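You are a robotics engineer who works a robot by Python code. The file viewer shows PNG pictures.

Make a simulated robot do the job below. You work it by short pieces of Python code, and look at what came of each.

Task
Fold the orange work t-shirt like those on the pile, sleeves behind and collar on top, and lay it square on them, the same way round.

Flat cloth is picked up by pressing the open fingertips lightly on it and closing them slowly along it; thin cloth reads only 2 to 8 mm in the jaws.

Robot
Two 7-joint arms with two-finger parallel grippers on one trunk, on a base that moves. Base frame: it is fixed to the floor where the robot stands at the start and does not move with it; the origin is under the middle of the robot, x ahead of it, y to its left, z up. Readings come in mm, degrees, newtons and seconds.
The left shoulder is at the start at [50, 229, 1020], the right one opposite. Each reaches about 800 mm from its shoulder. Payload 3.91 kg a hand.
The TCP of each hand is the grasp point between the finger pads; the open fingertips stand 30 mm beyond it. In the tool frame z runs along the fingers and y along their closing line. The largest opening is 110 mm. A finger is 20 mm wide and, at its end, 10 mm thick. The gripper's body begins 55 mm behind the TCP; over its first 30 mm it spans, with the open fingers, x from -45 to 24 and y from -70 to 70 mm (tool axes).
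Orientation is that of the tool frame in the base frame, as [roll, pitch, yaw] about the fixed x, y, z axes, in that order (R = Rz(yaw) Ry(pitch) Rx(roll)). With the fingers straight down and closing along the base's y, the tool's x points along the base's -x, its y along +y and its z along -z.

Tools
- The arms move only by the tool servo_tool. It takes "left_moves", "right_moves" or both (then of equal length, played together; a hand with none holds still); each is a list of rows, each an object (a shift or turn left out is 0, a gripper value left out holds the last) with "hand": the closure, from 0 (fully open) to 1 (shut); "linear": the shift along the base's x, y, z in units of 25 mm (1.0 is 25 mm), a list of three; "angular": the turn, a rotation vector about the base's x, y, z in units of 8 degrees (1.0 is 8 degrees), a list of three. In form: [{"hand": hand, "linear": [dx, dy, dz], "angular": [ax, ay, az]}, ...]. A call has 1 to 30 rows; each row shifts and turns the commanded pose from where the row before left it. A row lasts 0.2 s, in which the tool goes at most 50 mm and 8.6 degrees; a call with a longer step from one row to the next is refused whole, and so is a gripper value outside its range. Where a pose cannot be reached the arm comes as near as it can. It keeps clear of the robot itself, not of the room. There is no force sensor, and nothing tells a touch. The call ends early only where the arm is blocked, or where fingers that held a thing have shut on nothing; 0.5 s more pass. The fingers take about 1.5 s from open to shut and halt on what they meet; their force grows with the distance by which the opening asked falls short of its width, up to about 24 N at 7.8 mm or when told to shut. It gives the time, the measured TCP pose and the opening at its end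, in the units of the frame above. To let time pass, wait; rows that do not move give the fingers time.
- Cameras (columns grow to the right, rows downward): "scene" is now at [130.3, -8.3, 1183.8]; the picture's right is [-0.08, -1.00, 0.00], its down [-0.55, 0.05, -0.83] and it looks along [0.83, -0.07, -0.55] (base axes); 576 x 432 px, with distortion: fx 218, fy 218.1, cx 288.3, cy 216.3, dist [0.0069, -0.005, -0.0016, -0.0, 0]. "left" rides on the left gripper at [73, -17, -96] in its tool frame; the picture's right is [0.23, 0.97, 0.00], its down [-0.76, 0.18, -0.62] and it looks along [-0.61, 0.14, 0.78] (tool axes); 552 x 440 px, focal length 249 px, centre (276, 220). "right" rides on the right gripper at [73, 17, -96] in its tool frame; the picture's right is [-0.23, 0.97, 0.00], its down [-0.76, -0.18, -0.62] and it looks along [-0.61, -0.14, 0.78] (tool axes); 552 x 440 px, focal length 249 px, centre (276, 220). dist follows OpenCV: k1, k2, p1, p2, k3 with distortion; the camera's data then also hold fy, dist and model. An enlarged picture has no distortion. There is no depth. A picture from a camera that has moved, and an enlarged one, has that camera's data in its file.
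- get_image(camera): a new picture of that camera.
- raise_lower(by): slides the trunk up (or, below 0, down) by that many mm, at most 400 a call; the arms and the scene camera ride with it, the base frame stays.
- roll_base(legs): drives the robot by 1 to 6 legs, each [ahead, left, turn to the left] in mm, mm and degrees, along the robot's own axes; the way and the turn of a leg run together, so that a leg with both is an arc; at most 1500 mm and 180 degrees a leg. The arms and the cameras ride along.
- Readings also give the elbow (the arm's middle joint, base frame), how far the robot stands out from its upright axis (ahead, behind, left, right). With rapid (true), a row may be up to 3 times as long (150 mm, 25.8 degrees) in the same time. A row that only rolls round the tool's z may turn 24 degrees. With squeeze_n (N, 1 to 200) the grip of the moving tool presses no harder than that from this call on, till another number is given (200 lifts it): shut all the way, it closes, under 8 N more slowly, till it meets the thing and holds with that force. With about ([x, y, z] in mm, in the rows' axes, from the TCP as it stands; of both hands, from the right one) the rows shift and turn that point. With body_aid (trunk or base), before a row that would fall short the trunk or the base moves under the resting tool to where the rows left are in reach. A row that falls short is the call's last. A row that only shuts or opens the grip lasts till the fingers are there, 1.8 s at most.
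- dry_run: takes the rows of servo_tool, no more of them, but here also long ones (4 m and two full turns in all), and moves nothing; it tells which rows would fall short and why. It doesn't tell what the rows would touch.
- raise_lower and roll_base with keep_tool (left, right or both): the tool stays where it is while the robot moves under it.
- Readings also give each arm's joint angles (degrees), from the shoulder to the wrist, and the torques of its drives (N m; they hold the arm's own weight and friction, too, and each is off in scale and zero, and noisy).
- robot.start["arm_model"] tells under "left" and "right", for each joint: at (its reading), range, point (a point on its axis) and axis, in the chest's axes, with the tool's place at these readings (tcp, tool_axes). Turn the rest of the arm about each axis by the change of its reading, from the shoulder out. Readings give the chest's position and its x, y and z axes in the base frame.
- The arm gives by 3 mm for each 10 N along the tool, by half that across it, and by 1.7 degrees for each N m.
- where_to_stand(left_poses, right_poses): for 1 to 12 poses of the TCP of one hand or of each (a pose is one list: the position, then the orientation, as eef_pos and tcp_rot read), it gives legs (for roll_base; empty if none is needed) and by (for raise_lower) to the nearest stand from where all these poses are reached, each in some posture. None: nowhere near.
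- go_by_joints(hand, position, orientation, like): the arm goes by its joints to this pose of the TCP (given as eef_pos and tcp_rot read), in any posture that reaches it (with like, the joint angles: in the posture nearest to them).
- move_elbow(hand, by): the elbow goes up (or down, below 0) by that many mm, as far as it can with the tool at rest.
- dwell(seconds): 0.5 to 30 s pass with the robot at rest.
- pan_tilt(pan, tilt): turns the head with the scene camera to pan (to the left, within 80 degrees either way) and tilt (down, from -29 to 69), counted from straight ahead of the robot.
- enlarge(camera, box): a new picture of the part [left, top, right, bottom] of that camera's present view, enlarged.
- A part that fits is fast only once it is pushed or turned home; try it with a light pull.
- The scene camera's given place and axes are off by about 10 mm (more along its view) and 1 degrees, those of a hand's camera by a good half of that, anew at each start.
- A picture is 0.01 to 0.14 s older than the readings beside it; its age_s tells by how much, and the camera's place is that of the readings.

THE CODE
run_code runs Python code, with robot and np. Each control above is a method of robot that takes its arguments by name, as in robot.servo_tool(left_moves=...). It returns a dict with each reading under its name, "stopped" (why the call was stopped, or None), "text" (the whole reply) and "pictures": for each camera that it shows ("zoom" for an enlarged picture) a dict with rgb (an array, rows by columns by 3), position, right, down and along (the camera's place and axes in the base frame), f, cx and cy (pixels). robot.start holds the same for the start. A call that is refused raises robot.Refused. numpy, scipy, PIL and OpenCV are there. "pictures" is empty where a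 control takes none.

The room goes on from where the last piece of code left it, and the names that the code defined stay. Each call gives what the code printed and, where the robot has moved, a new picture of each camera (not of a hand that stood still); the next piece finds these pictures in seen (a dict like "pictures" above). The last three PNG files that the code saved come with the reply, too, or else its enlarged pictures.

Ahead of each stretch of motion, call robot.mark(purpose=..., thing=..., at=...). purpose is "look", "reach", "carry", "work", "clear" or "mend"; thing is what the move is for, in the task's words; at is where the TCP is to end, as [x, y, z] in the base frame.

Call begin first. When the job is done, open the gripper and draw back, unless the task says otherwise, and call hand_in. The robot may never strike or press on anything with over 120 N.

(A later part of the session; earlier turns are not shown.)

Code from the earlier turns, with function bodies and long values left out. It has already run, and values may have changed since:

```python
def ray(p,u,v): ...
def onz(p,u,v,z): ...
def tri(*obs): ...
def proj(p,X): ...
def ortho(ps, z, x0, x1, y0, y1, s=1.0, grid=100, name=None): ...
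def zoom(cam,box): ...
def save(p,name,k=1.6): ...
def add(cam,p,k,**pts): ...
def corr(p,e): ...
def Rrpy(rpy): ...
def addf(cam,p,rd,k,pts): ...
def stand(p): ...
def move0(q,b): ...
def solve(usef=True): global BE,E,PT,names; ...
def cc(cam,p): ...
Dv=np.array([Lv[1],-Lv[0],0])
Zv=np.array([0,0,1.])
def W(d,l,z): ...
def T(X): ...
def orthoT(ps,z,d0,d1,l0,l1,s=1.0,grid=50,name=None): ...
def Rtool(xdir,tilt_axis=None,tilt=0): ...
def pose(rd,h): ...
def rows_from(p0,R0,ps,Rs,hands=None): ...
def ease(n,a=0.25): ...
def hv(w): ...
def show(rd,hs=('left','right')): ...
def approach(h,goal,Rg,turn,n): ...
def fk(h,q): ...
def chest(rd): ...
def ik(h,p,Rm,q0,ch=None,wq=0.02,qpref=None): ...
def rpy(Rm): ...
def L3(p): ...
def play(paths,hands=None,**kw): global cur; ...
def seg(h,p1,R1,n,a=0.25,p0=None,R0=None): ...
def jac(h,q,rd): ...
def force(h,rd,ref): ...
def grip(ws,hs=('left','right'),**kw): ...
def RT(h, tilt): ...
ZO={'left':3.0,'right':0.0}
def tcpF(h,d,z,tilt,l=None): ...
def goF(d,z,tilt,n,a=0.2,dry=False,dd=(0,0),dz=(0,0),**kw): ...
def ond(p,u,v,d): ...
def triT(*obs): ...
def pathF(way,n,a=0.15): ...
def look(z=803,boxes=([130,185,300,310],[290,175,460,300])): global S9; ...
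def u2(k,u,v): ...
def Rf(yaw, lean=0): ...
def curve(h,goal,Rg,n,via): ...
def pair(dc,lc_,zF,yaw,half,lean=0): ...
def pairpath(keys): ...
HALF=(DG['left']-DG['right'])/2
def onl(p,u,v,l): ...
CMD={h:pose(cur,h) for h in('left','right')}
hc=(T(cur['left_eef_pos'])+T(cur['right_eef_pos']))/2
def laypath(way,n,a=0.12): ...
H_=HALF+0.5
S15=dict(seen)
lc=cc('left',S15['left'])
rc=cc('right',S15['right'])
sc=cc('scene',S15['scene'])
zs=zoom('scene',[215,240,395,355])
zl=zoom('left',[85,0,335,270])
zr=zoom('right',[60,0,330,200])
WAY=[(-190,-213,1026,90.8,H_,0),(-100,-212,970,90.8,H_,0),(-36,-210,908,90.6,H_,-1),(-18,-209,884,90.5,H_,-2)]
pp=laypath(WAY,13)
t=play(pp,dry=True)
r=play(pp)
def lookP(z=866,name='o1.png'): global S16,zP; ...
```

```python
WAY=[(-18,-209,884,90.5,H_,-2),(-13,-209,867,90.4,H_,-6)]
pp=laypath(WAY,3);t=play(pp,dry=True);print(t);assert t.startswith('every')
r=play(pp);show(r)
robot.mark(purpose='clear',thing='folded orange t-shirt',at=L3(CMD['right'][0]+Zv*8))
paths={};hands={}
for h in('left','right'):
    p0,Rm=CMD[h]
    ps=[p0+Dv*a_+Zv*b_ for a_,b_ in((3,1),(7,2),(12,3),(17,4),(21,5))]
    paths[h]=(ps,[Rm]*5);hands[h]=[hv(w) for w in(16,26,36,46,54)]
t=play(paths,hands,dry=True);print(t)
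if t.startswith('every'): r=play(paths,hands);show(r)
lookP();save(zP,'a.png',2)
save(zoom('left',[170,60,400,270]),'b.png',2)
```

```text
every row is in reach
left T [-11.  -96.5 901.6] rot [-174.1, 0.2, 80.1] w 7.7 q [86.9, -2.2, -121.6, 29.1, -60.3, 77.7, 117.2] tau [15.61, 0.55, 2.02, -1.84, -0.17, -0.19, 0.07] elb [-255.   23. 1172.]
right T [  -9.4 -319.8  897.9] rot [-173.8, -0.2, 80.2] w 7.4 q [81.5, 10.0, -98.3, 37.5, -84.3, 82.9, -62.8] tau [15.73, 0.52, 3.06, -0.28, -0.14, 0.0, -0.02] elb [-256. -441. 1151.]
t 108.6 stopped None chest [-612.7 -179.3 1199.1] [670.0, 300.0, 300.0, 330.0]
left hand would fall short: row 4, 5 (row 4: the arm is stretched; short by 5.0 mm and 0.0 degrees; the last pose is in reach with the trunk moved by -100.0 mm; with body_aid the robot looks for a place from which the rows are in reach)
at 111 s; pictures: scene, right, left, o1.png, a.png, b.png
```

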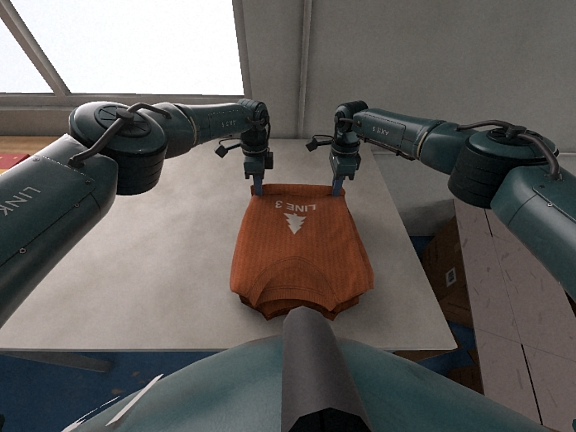

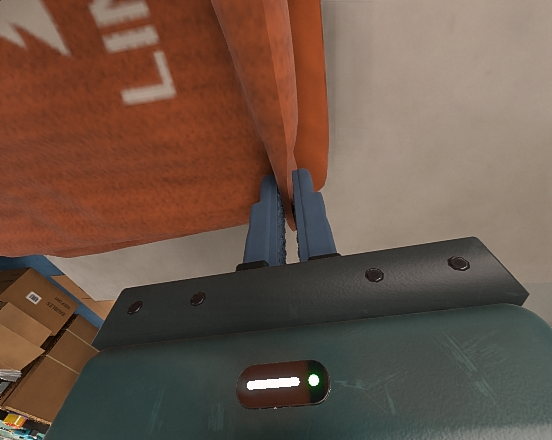

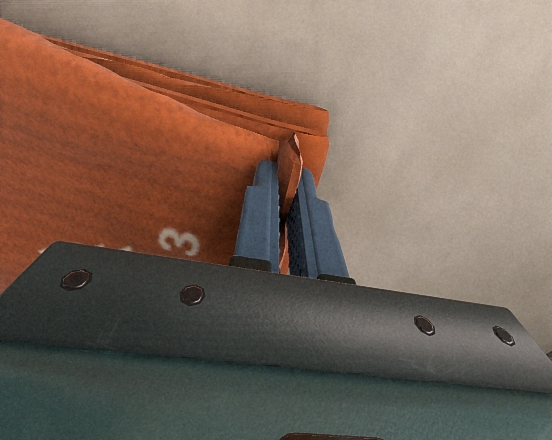

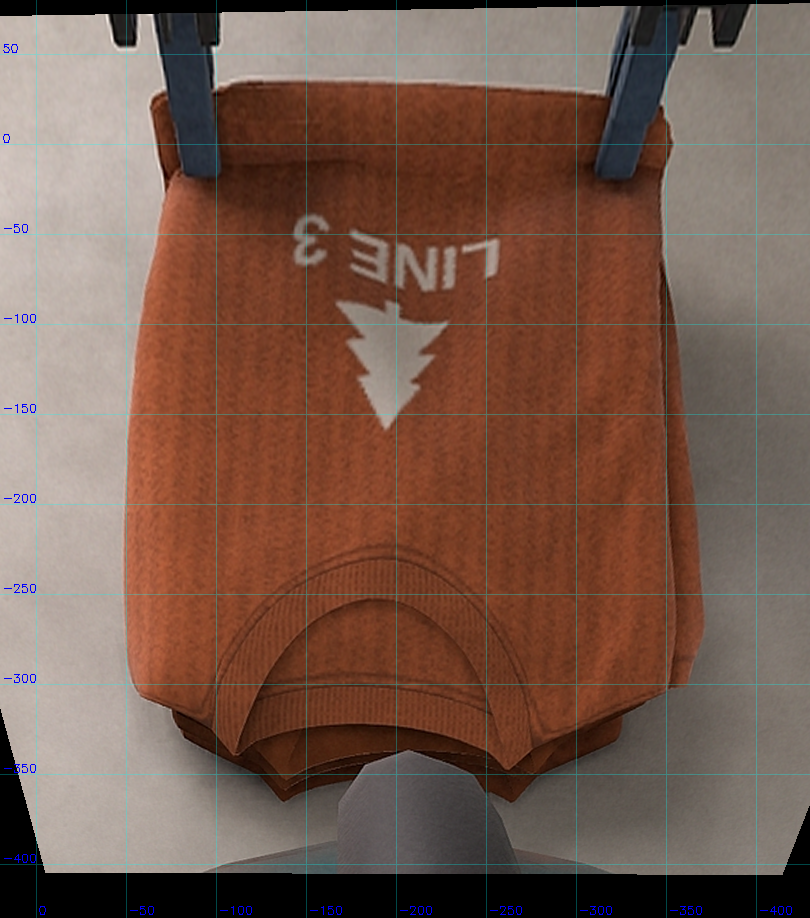

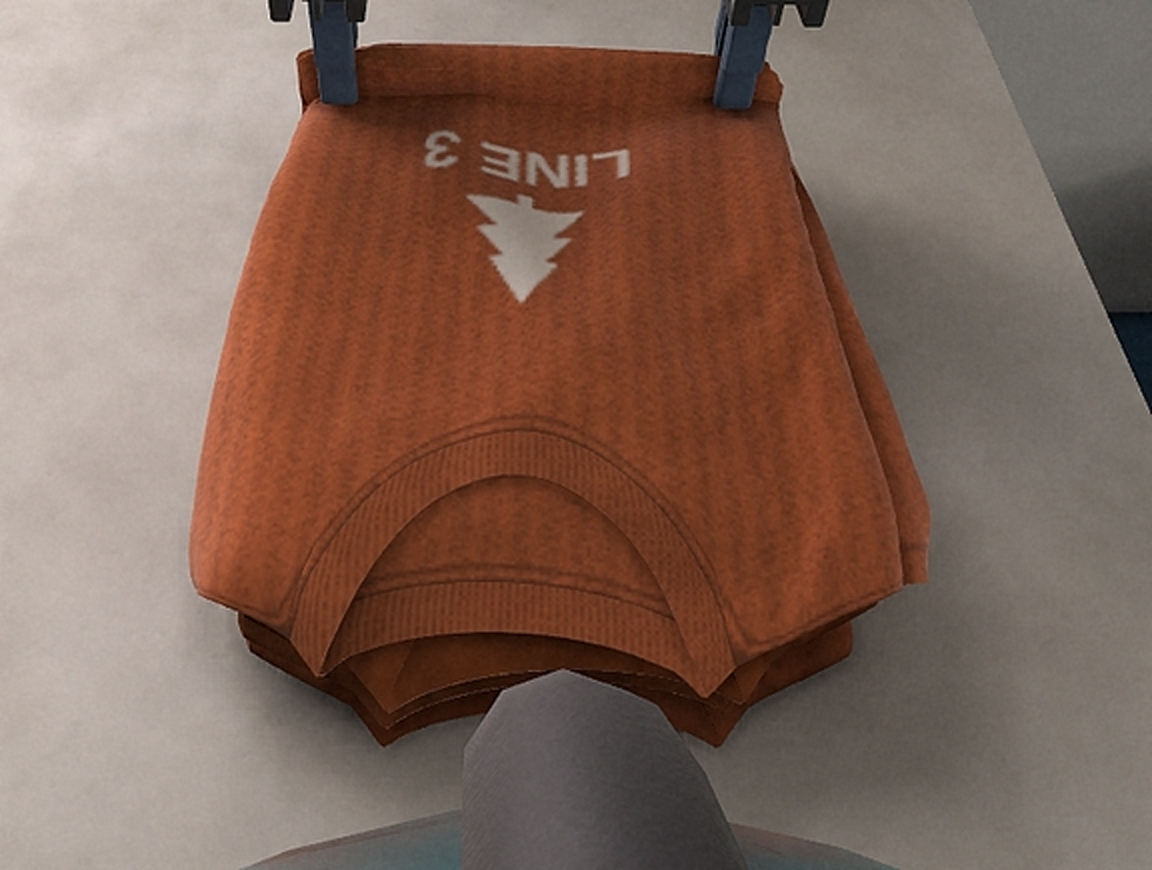

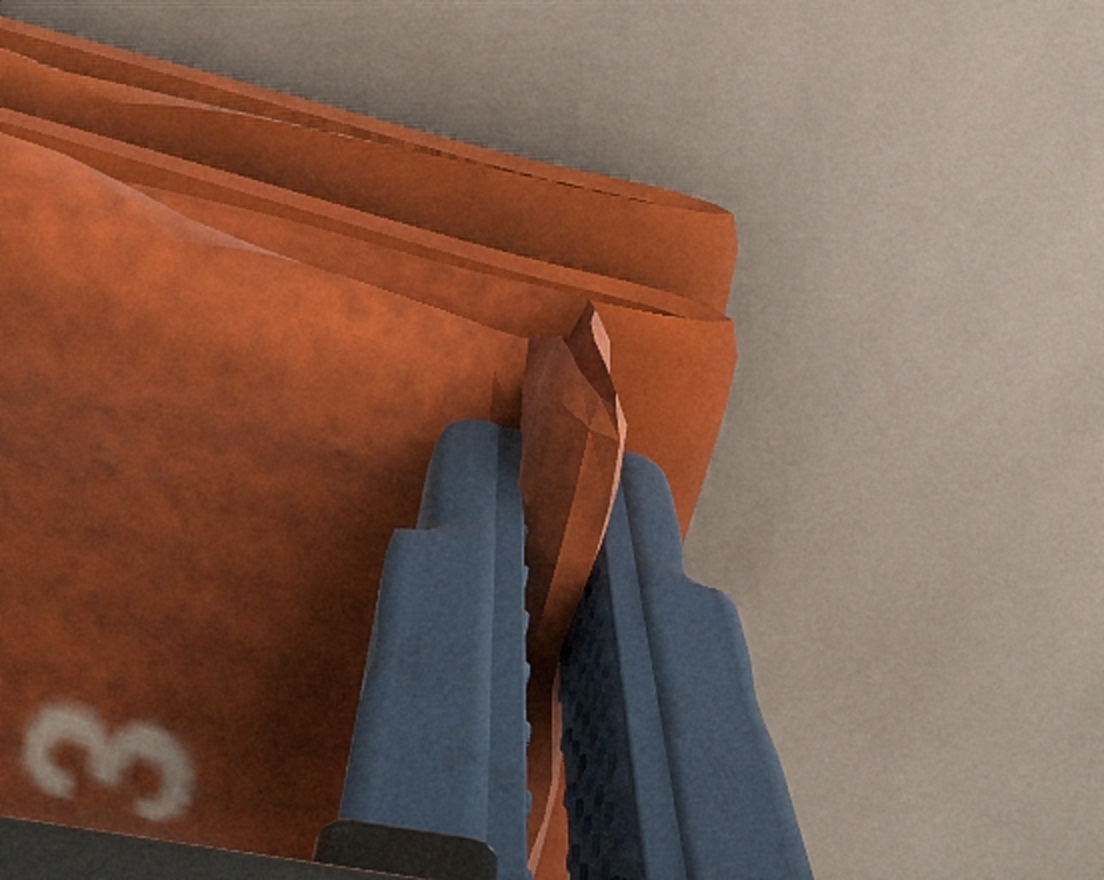

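```python
ws=(16,26,36,46,54)
keys=[(-13+(w-7.5)/2-1,-209,867+1.0*(i+1),90.4,H_,-6+2*(i+1)) for i,w in enumerate(ws)]
pp=pairpath(keys);hands={h:[hv(w) for w in ws] for h in pp}
t=play(pp,hands,dry=True);print(t);assert t.startswith('every')
robot.mark(purpose='clear',thing='folded orange t-shirt',at=L3(pp['right'][0][-1]))
r=play(pp,hands);show(r)
lookP();save(zP,'a.png',2)
zl=zoom('left',[170,60,400,270]);save(zl,'b.png',2)
```

```text
every row is in reach
left T [  5.8 -97.3 904.7] rot [176.1, 0.2, 80.1] w 53.5 q [90.9, 2.1, -123.7, 41.5, -65.1, 65.8, 124.9] tau [16.47, 0.45, 3.5, -2.42, -0.06, -0.04, 0.05] elb [-252.   47. 1193.]
right T [   8.1 -320.2  902.5] rot [176.0, -0.1, 80.2] w 53.8 q [83.0, 14.9, -99.6, 48.3, -89.7, 73.7, -55.9] tau [16.77, -0.68, 4.91, -0.74, 0.08, 0.01, -0.1] elb [-258. -468. 1159.]
t 116.9 stopped None chest [-612.3 -179.4 1199. ] [670.0, 300.0, 300.0, 360.0]
at 119 s; pictures: scene, right, left, o1.png, a.png, b.png
```

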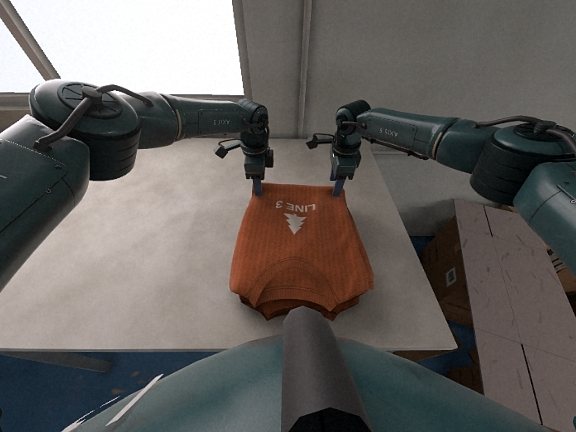

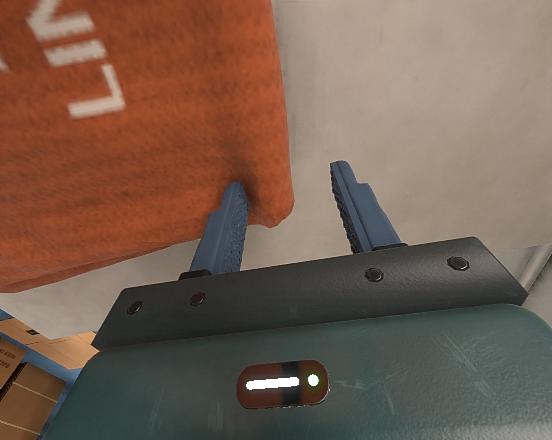

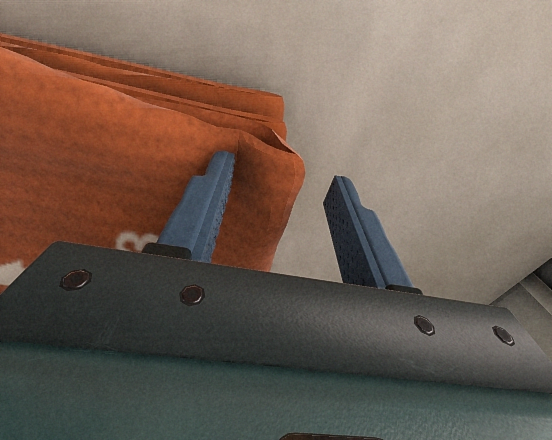

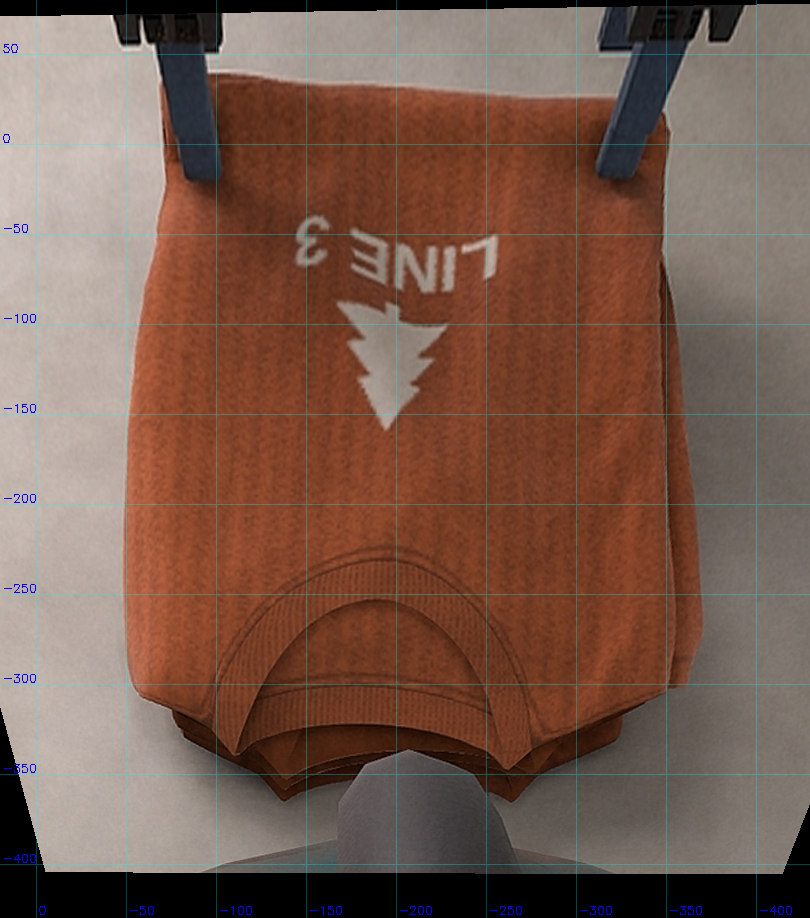

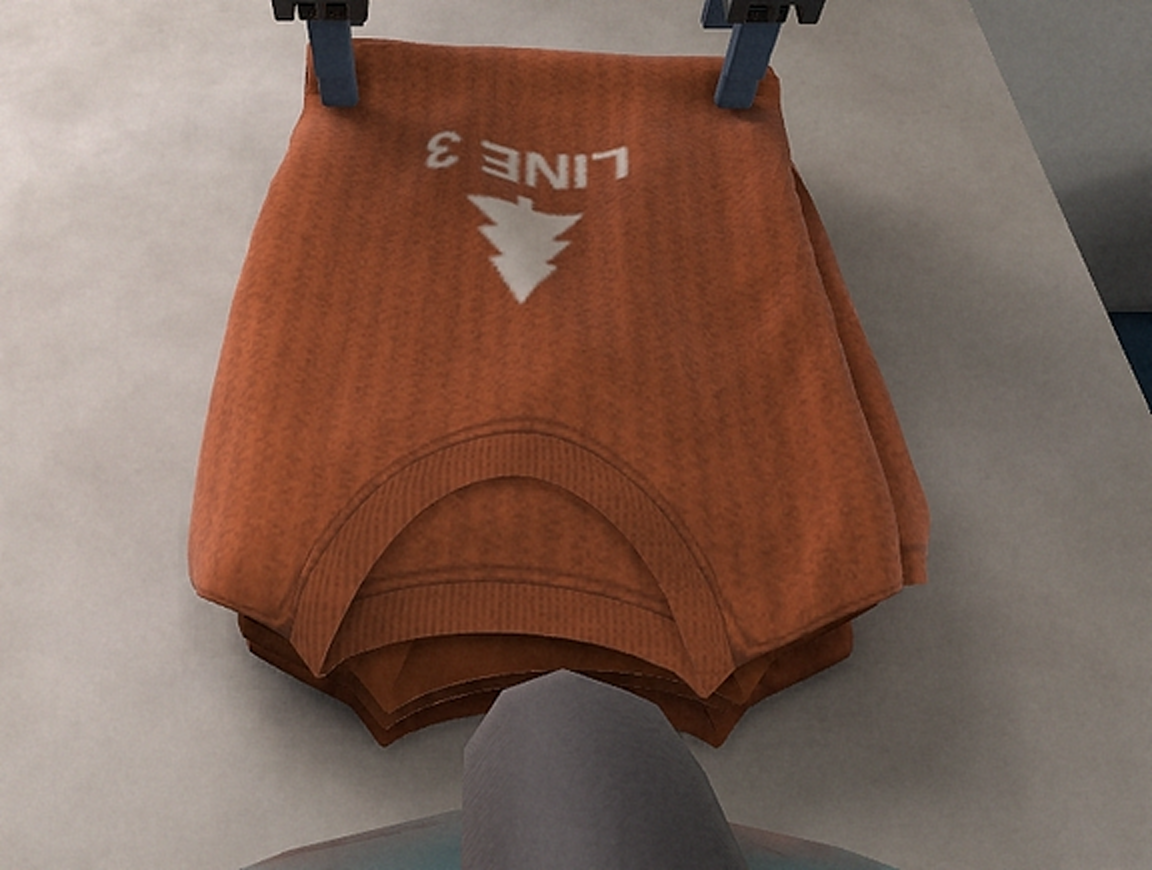

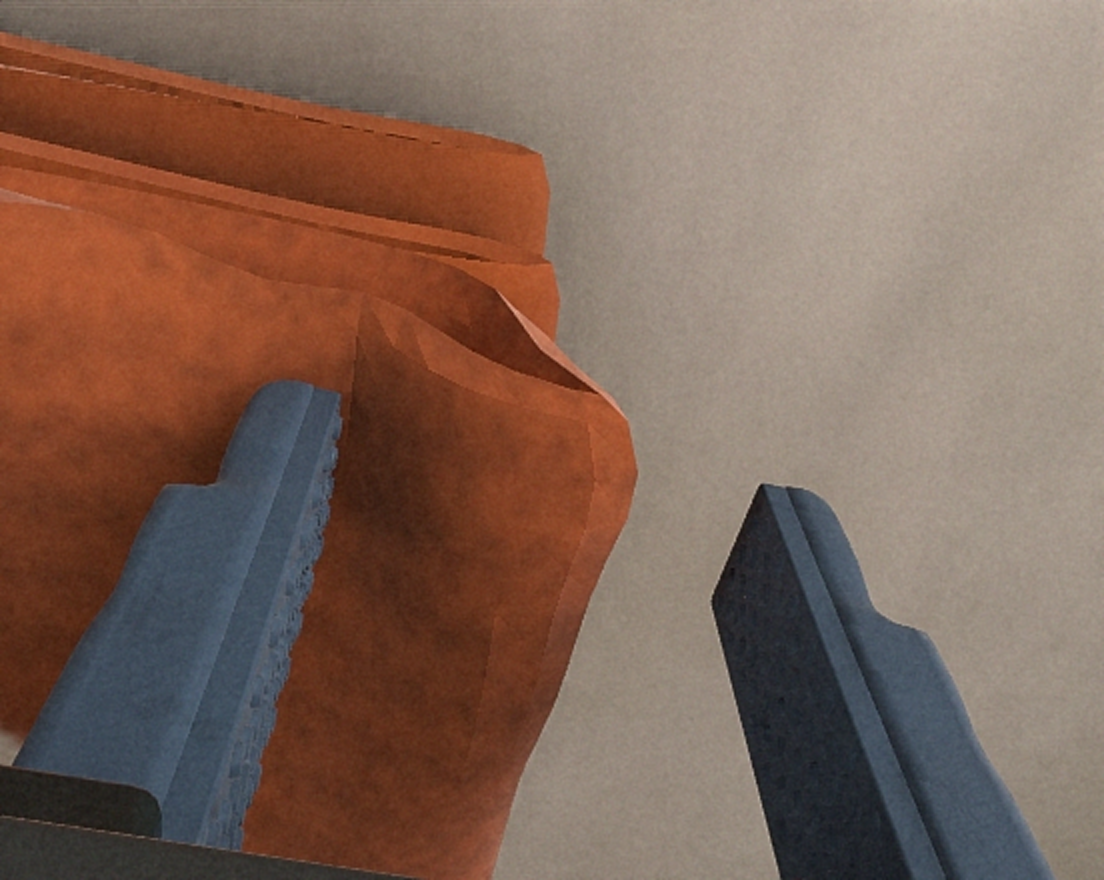

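```python
n=12
gl=W(-190,-10,1010);gr=W(-210,-380,1030)
pp={'left':curve('left',gl,Rf(90,0),n,CMD['left'][0]+Zv*125-Dv*10),'right':curve('right',gr,Rf(90,0),n,CMD['right'][0]+Zv*135-Dv*10)}
t=play(pp,dry=True);print(t);assert t.startswith('every')
robot.mark(purpose='clear',thing='folded orange t-shirt',at=L3(gr))
r=play(pp);show(r)
lookP();save(zP,'a.png',2)
```

```text
every row is in reach
left T [-190.3   -9.4 1010. ] rot [179.8, 0.1, 80.0] w 53.5 q [122.7, 35.7, -130.8, 111.4, -70.8, 63.1, 151.6] tau [11.1, -1.58, 5.29, -1.86, 0.1, 0.11, -0.08] elb [-337.  219. 1329.]
right T [-210.  -379.5 1030.7] rot [179.9, 0.1, 79.8] w 53.8 q [99.7, 52.4, -97.3, 117.1, -84.7, 87.7, -25.5] tau [10.54, -1.2, 6.47, -0.87, 0.1, 0.1, -0.08] elb [-357. -641. 1231.]
t 121.8 stopped None chest [-612.2 -179.3 1199.4] [480.0, 300.0, 470.0, 520.0]
at 122 s; pictures: scene, right, left, o1.png, a.png
```

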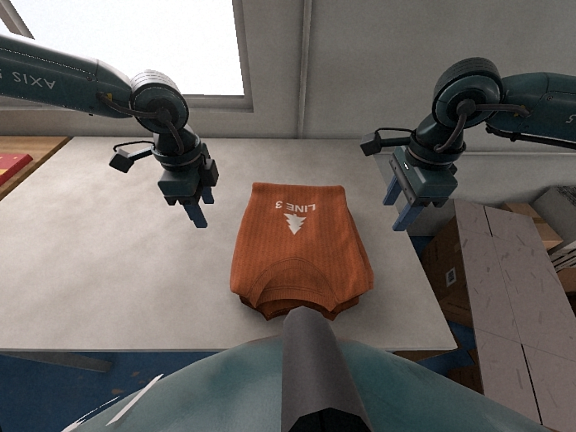

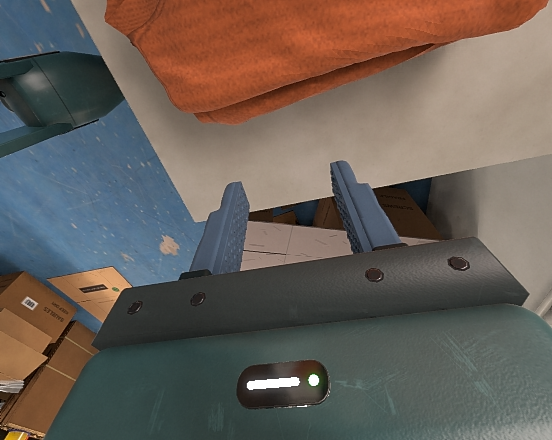

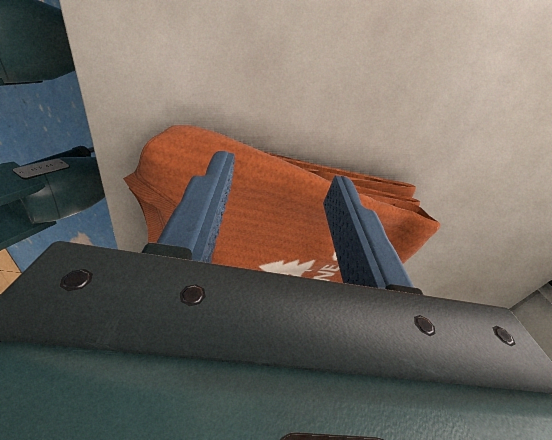

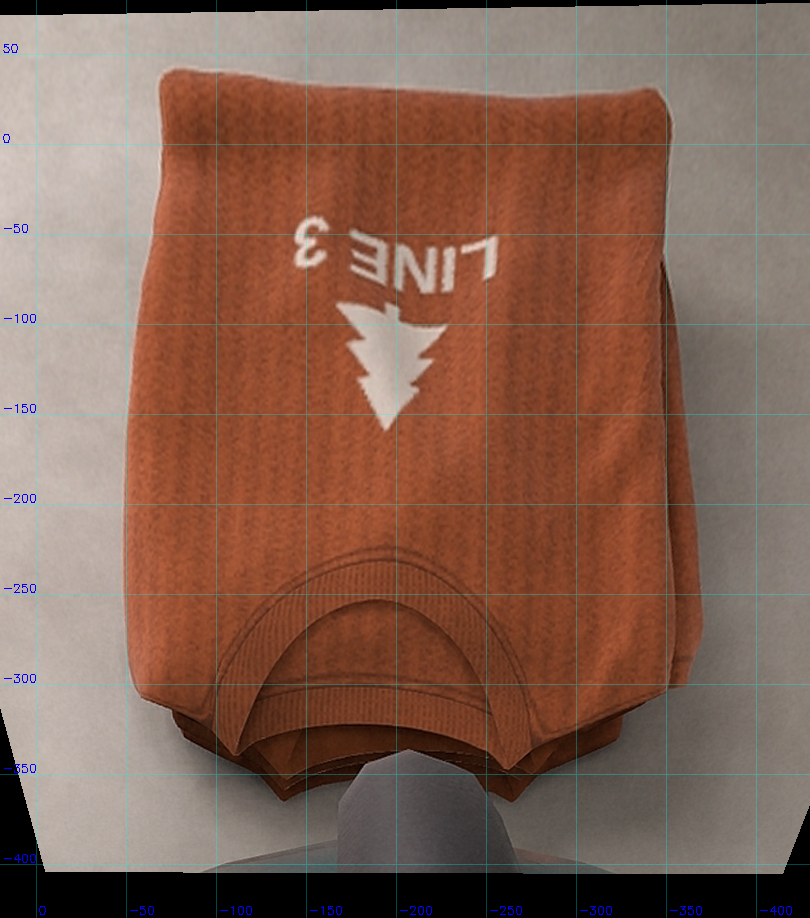

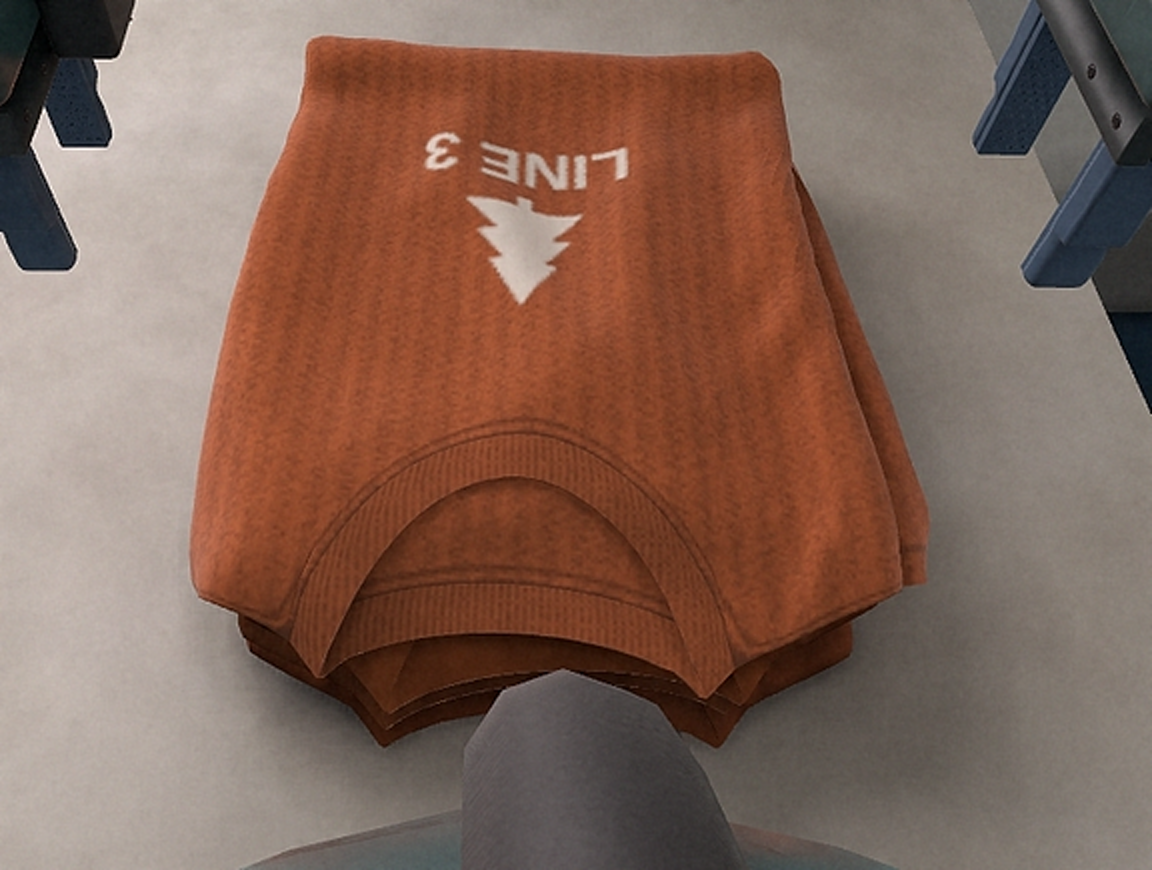

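```python
zl1=zoom('left',[110,105,330,290]);zl2=zoom('left',[270,130,460,290]);zr1=zoom('right',[90,0,330,150])
save(zl1,'a.png',2);save(zl2,'b.png',2);save(zr1,'c.png',2)
```

```text
at 122 s; pictures: a.png, b.png, c.png
```

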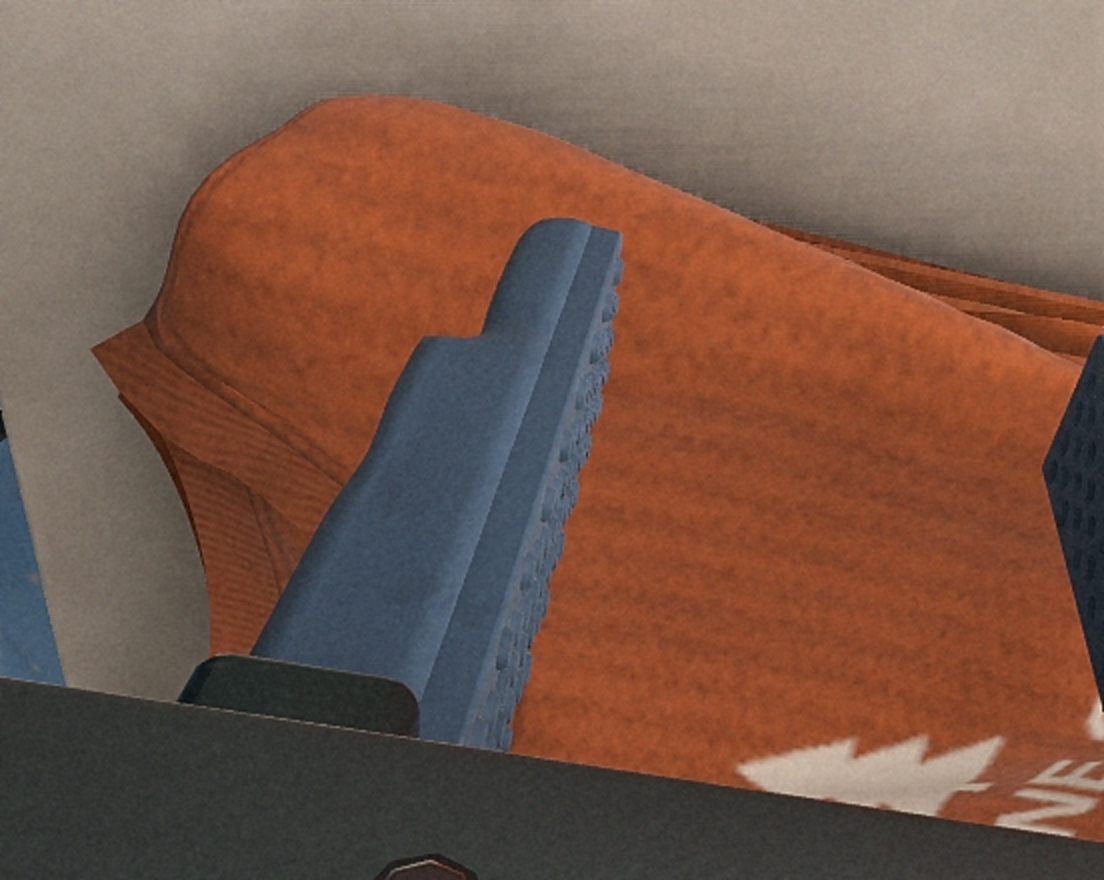

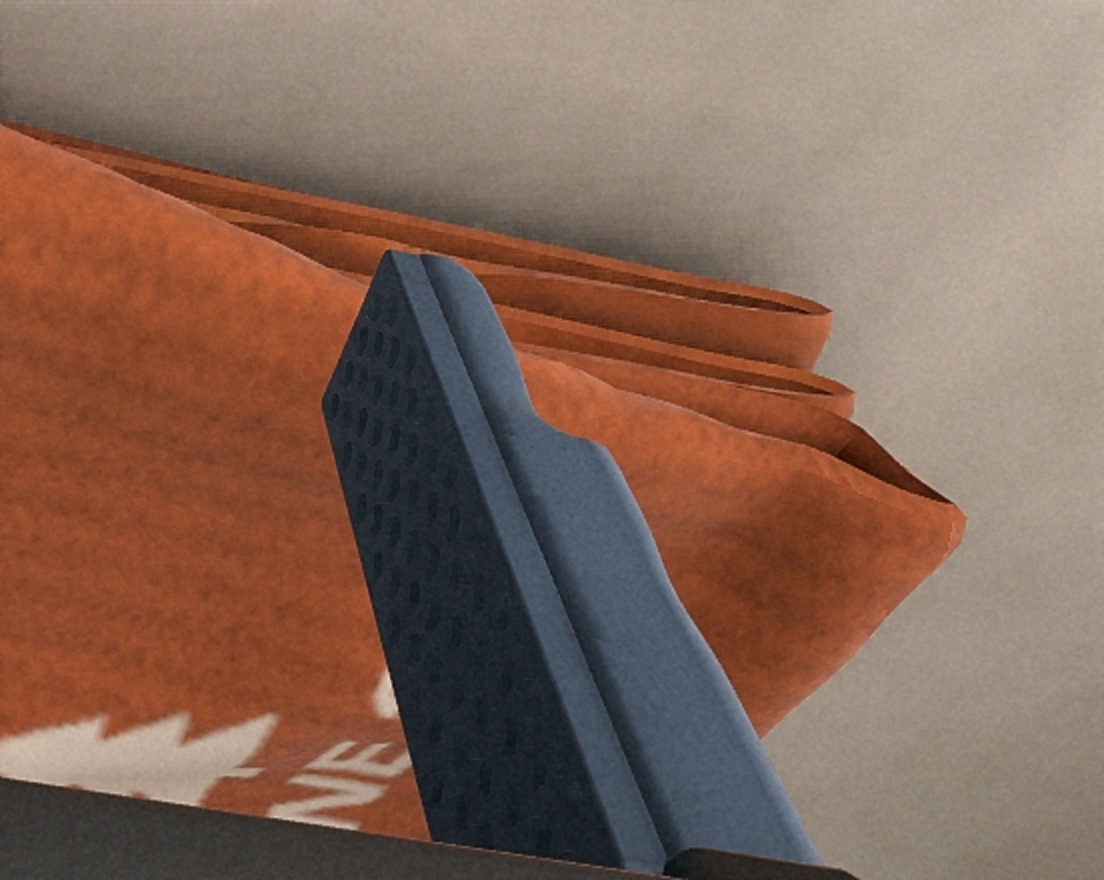

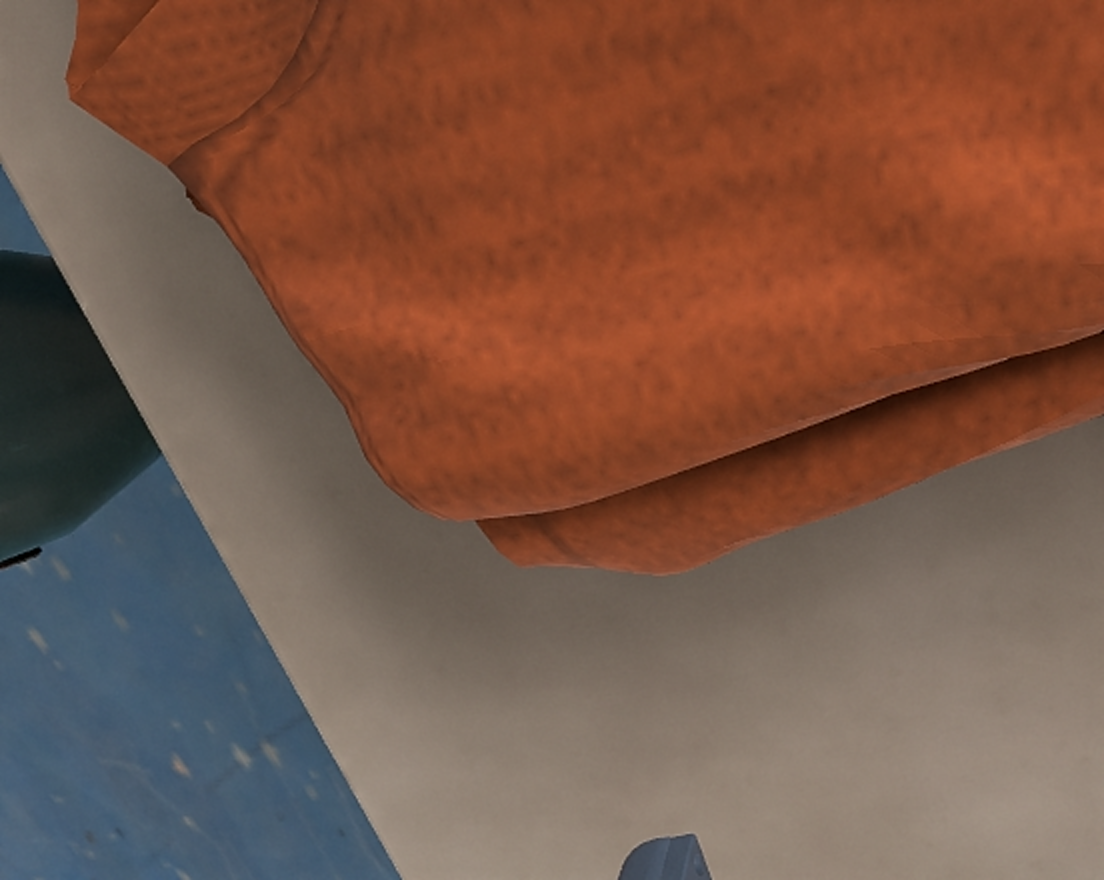

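```python
P=cc('scene',zP);A1=cc('left',zl1);A2=cc('left',zl2);B1=cc('right',zr1);rc=cc('right',S16['right'])
def t2(n,*o): print(n,triT(*[(p,*u2(k,u,v)) for p,k,u,v in o]))
t2('neck left',(P,2,320,678),(A1,2,91,349))
t2('neck right',(P,2,706,698),(B1,2,68,88))
t2('tree tip',(P,2,521,304),(A1,2,737,768))
t2('tree left',(P,2,466,196),(A1,2,1005,736))
t2('shoulder left',(P,2,198,595),(A1,2,322,100))
t2('shoulder right',(P,2,902,590),(B1,2,430,517))
t2('hem right',(P,2,926,582),(B1,2,520,566))
t2('hem right2',(P,2,929,515),(B1,2,675,575))
t2('fold left',(P,2,312,39),(A2,2,964,515))
t2('fold right',(P,2,768,56),(rc,1,549,6))
print('pile top far left',T(onz(A2,*u2(2,855,392),843)).round(),'pile neckL',T(onz(P,*u2(2,386,714),837)).round(),'bottom',T(onz(P,*u2(2,385,747),798)).round(),T(onz(P,*u2(2,718,748),798)).round())
for n in('pnL','pnR','pbL','pbR','pshL','pshR','pfL'): print(n,T(PT[n]).round())
```

```text
neck left (array([-338.8, -110.6,  863.1]), [0.1, 0.1])
neck right (array([-345.5, -263.6,  859.8]), [0.0, 0.0])
tree tip (array([-172.6, -193.2,  884.7]), [0.2, 0.2])
tree left (array([-103.6, -166.3,  883. ]), [0.7, 0.7])
shoulder left (array([-295.2,  -51.3,  837.4]), [0.5, 0.5])
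shoulder right (array([-307.5, -346.9,  874.5]), [0.1, 0.1])
hem right (array([-298. , -364.4,  859.1]), [0.4, 0.4])
hem right2 (array([-264.5, -376.6,  852.5]), [0.3, 0.3])
fold left (array([ 14.4, -75.3, 885. ]), [1.5, 1.5])
fold right (array([  -8.8, -335.3,  899. ]), [1.5, 1.5])
pile top far left [  8. -74. 843.] pile neckL [-345. -136.  837.] bottom [-347. -133.  798.] [-348. -279.  798.]
pnL [-347. -137.  837.]
pnR [-344. -284.  838.]
pbL [-350. -133.  799.]
pbR [-351. -279.  798.]
pshL [-296.  -72.  839.]
pshR [-307. -344.  851.]
pfL [  7. -72. 845.]
at 122 s; pictures: none, as the robot has not moved
```

```python
RQ=Rf(90,0);DP=-222
def side(h,li,zF): return W(DP,li+(10 if h=='left' else -10),zF+30+ZO[h])
n=9
pp={'left':curve('left',side('left',-32,834),RQ,n,W(DP,-14,940)),'right':curve('right',side('right',-392,838),RQ,n,W(DP,-408,985))}
PL=[(-39,833),(-47,833),(-54,835),(-60,841),(-66,848),(-73,853),(-79,854),(-83,854)]
PR=[(-384,838),(-375,838),(-366,840),(-359,845),(-354,852),(-349,858),(-345,860),(-342,861)]
for h,Q in(('left',PL),('right',PR)):
    pp[h]=(pp[h][0]+[side(h,*q) for q in Q],pp[h][1]+[RQ]*len(Q))
hands={h:[hv(min(110,54+14*(i+1))) for i in range(n+8)] for h in pp}
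t=play(pp,hands,dry=True);print(t);assert t.startswith('every')
robot.mark(purpose='work',thing='folded orange t-shirt: square its sides on the pile',at=L3(pp['right'][0][-1]))
r=play(pp,hands);show(r)
lookP(875);save(zP,'a.png',2)
```

```text
every row is in reach
left T [-222.2  -72.   887.1] rot [179.9, 0.0, 79.7] w 109.9 q [93.1, 30.2, -117.2, 110.2, -96.8, 65.1, 170.5] tau [11.74, -1.04, 6.13, 1.03, -0.05, -0.56, 0.1] elb [-287.  192. 1206.]
right T [-222.  -351.   891.3] rot [-180.0, 0.2, 79.9] w 109.7 q [84.6, 45.7, -106.6, 114.4, -102.3, 73.3, -18.7] tau [11.47, -0.1, 5.95, 1.26, 0.12, -0.02, 0.0] elb [-332. -615. 1173.]
t 125.4 stopped None chest [-612.3 -179.  1199.9] [460.0, 300.0, 440.0, 500.0]
at 127 s; pictures: scene, right, left, o1.png, a.png
```

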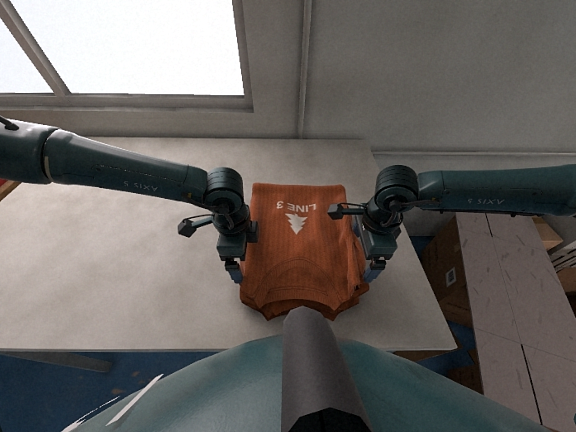

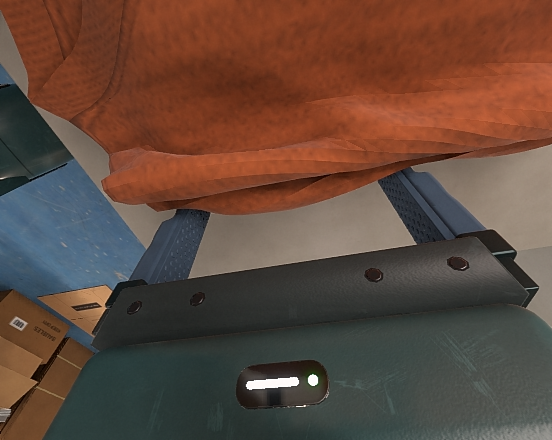

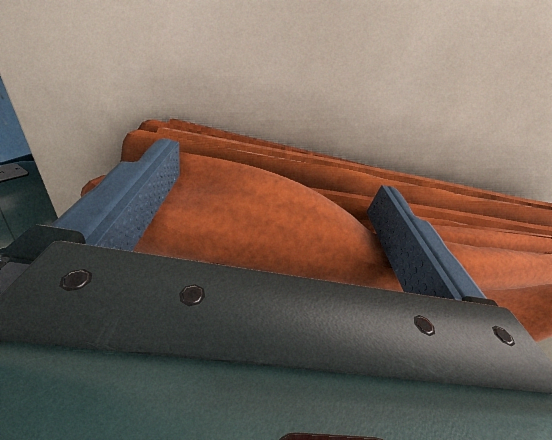

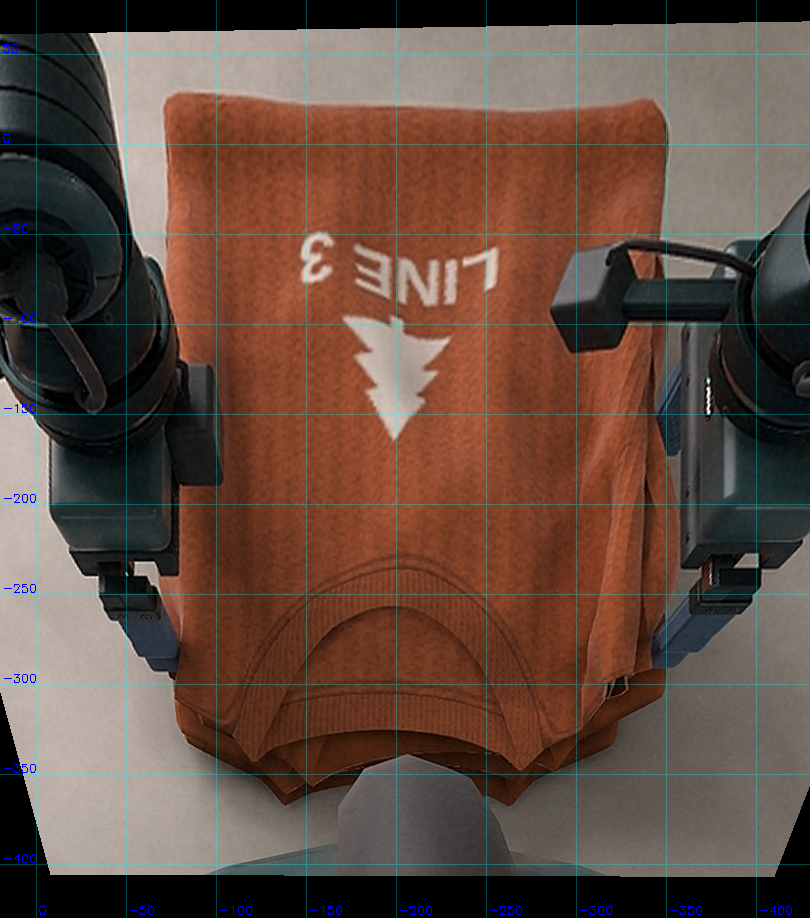

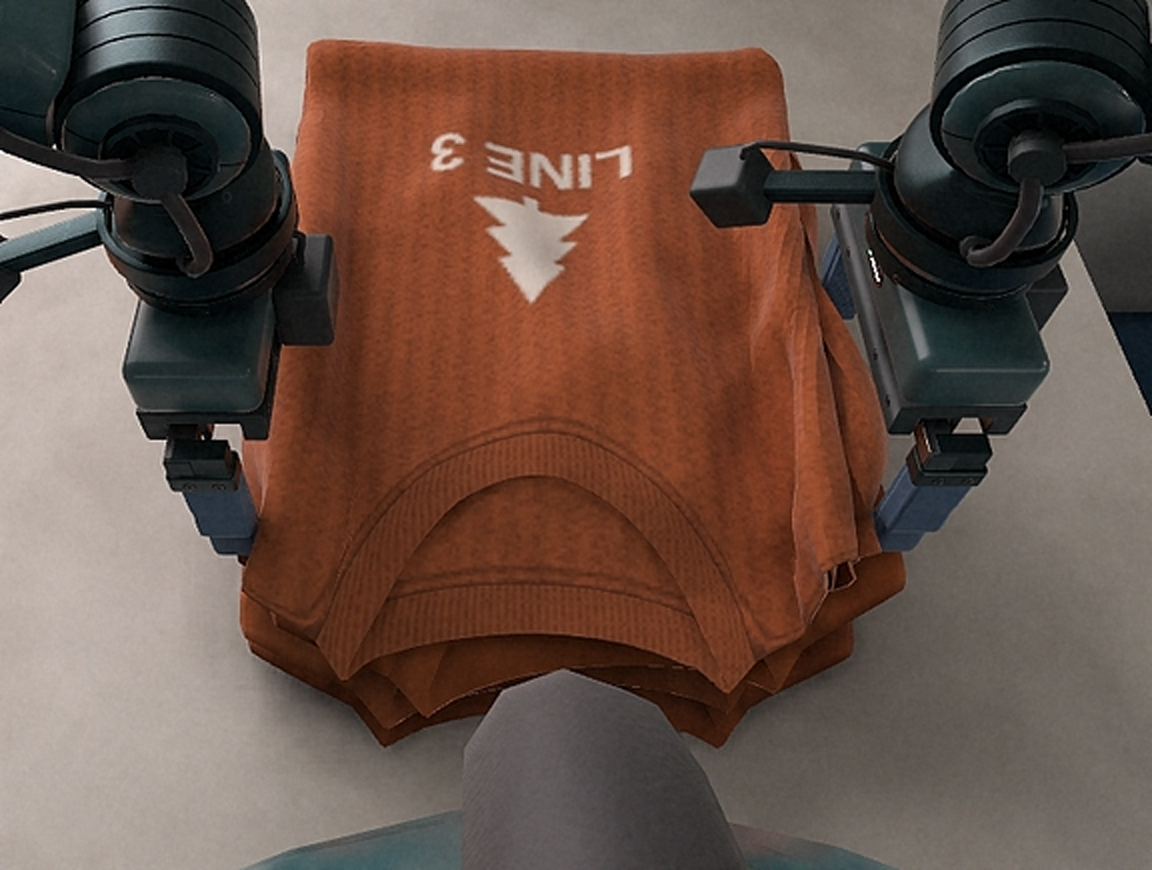

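```python
QL=[(-78,855),(-68,855),(-54,855),(-38,858),(-24,872),(-14,900),(-10,935),(-12,965),(-16,980)]
QR=[(-347,861),(-356,861),(-368,862),(-382,866),(-394,880),(-400,908),(-398,945),(-390,980),(-384,1000)]
pp={h:([side(h,*q) for q in Q],[RQ]*len(Q)) for h,Q in(('left',QL),('right',QR))}
t=play(pp,dry=True);print(t);assert t.startswith('every')
robot.mark(purpose='clear',thing='folded orange t-shirt',at=L3(pp['right'][0][-1]))
r=play(pp);show(r)
lookP(875);save(zP,'a.png',2)
zr1=zoom('right',[90,0,380,170]);save(zr1,'c.png',2)
```

```text
every row is in reach
left T [-222.5   -5.8 1012.7] rot [179.9, 0.0, 79.7] w 109.9 q [110.4, 45.7, -112.9, 118.9, -81.4, 76.3, 158.9] tau [10.44, -0.78, 5.69, -0.77, -0.03, 0.04, 0.0] elb [-346.  260. 1271.]
right T [-222.4 -393.2 1030.9] rot [-179.9, 0.1, 79.8] w 109.7 q [101.7, 55.9, -99.2, 120.0, -84.1, 87.3, -26.3] tau [10.62, -1.56, 6.22, -1.04, 0.09, 0.08, -0.01] elb [-373. -653. 1233.]
t 130.9 stopped None chest [-612.1 -179.4 1198.2] [460.0, 300.0, 510.0, 540.0]
at 131 s; pictures: scene, right, left, o1.png, a.png, c.png
```

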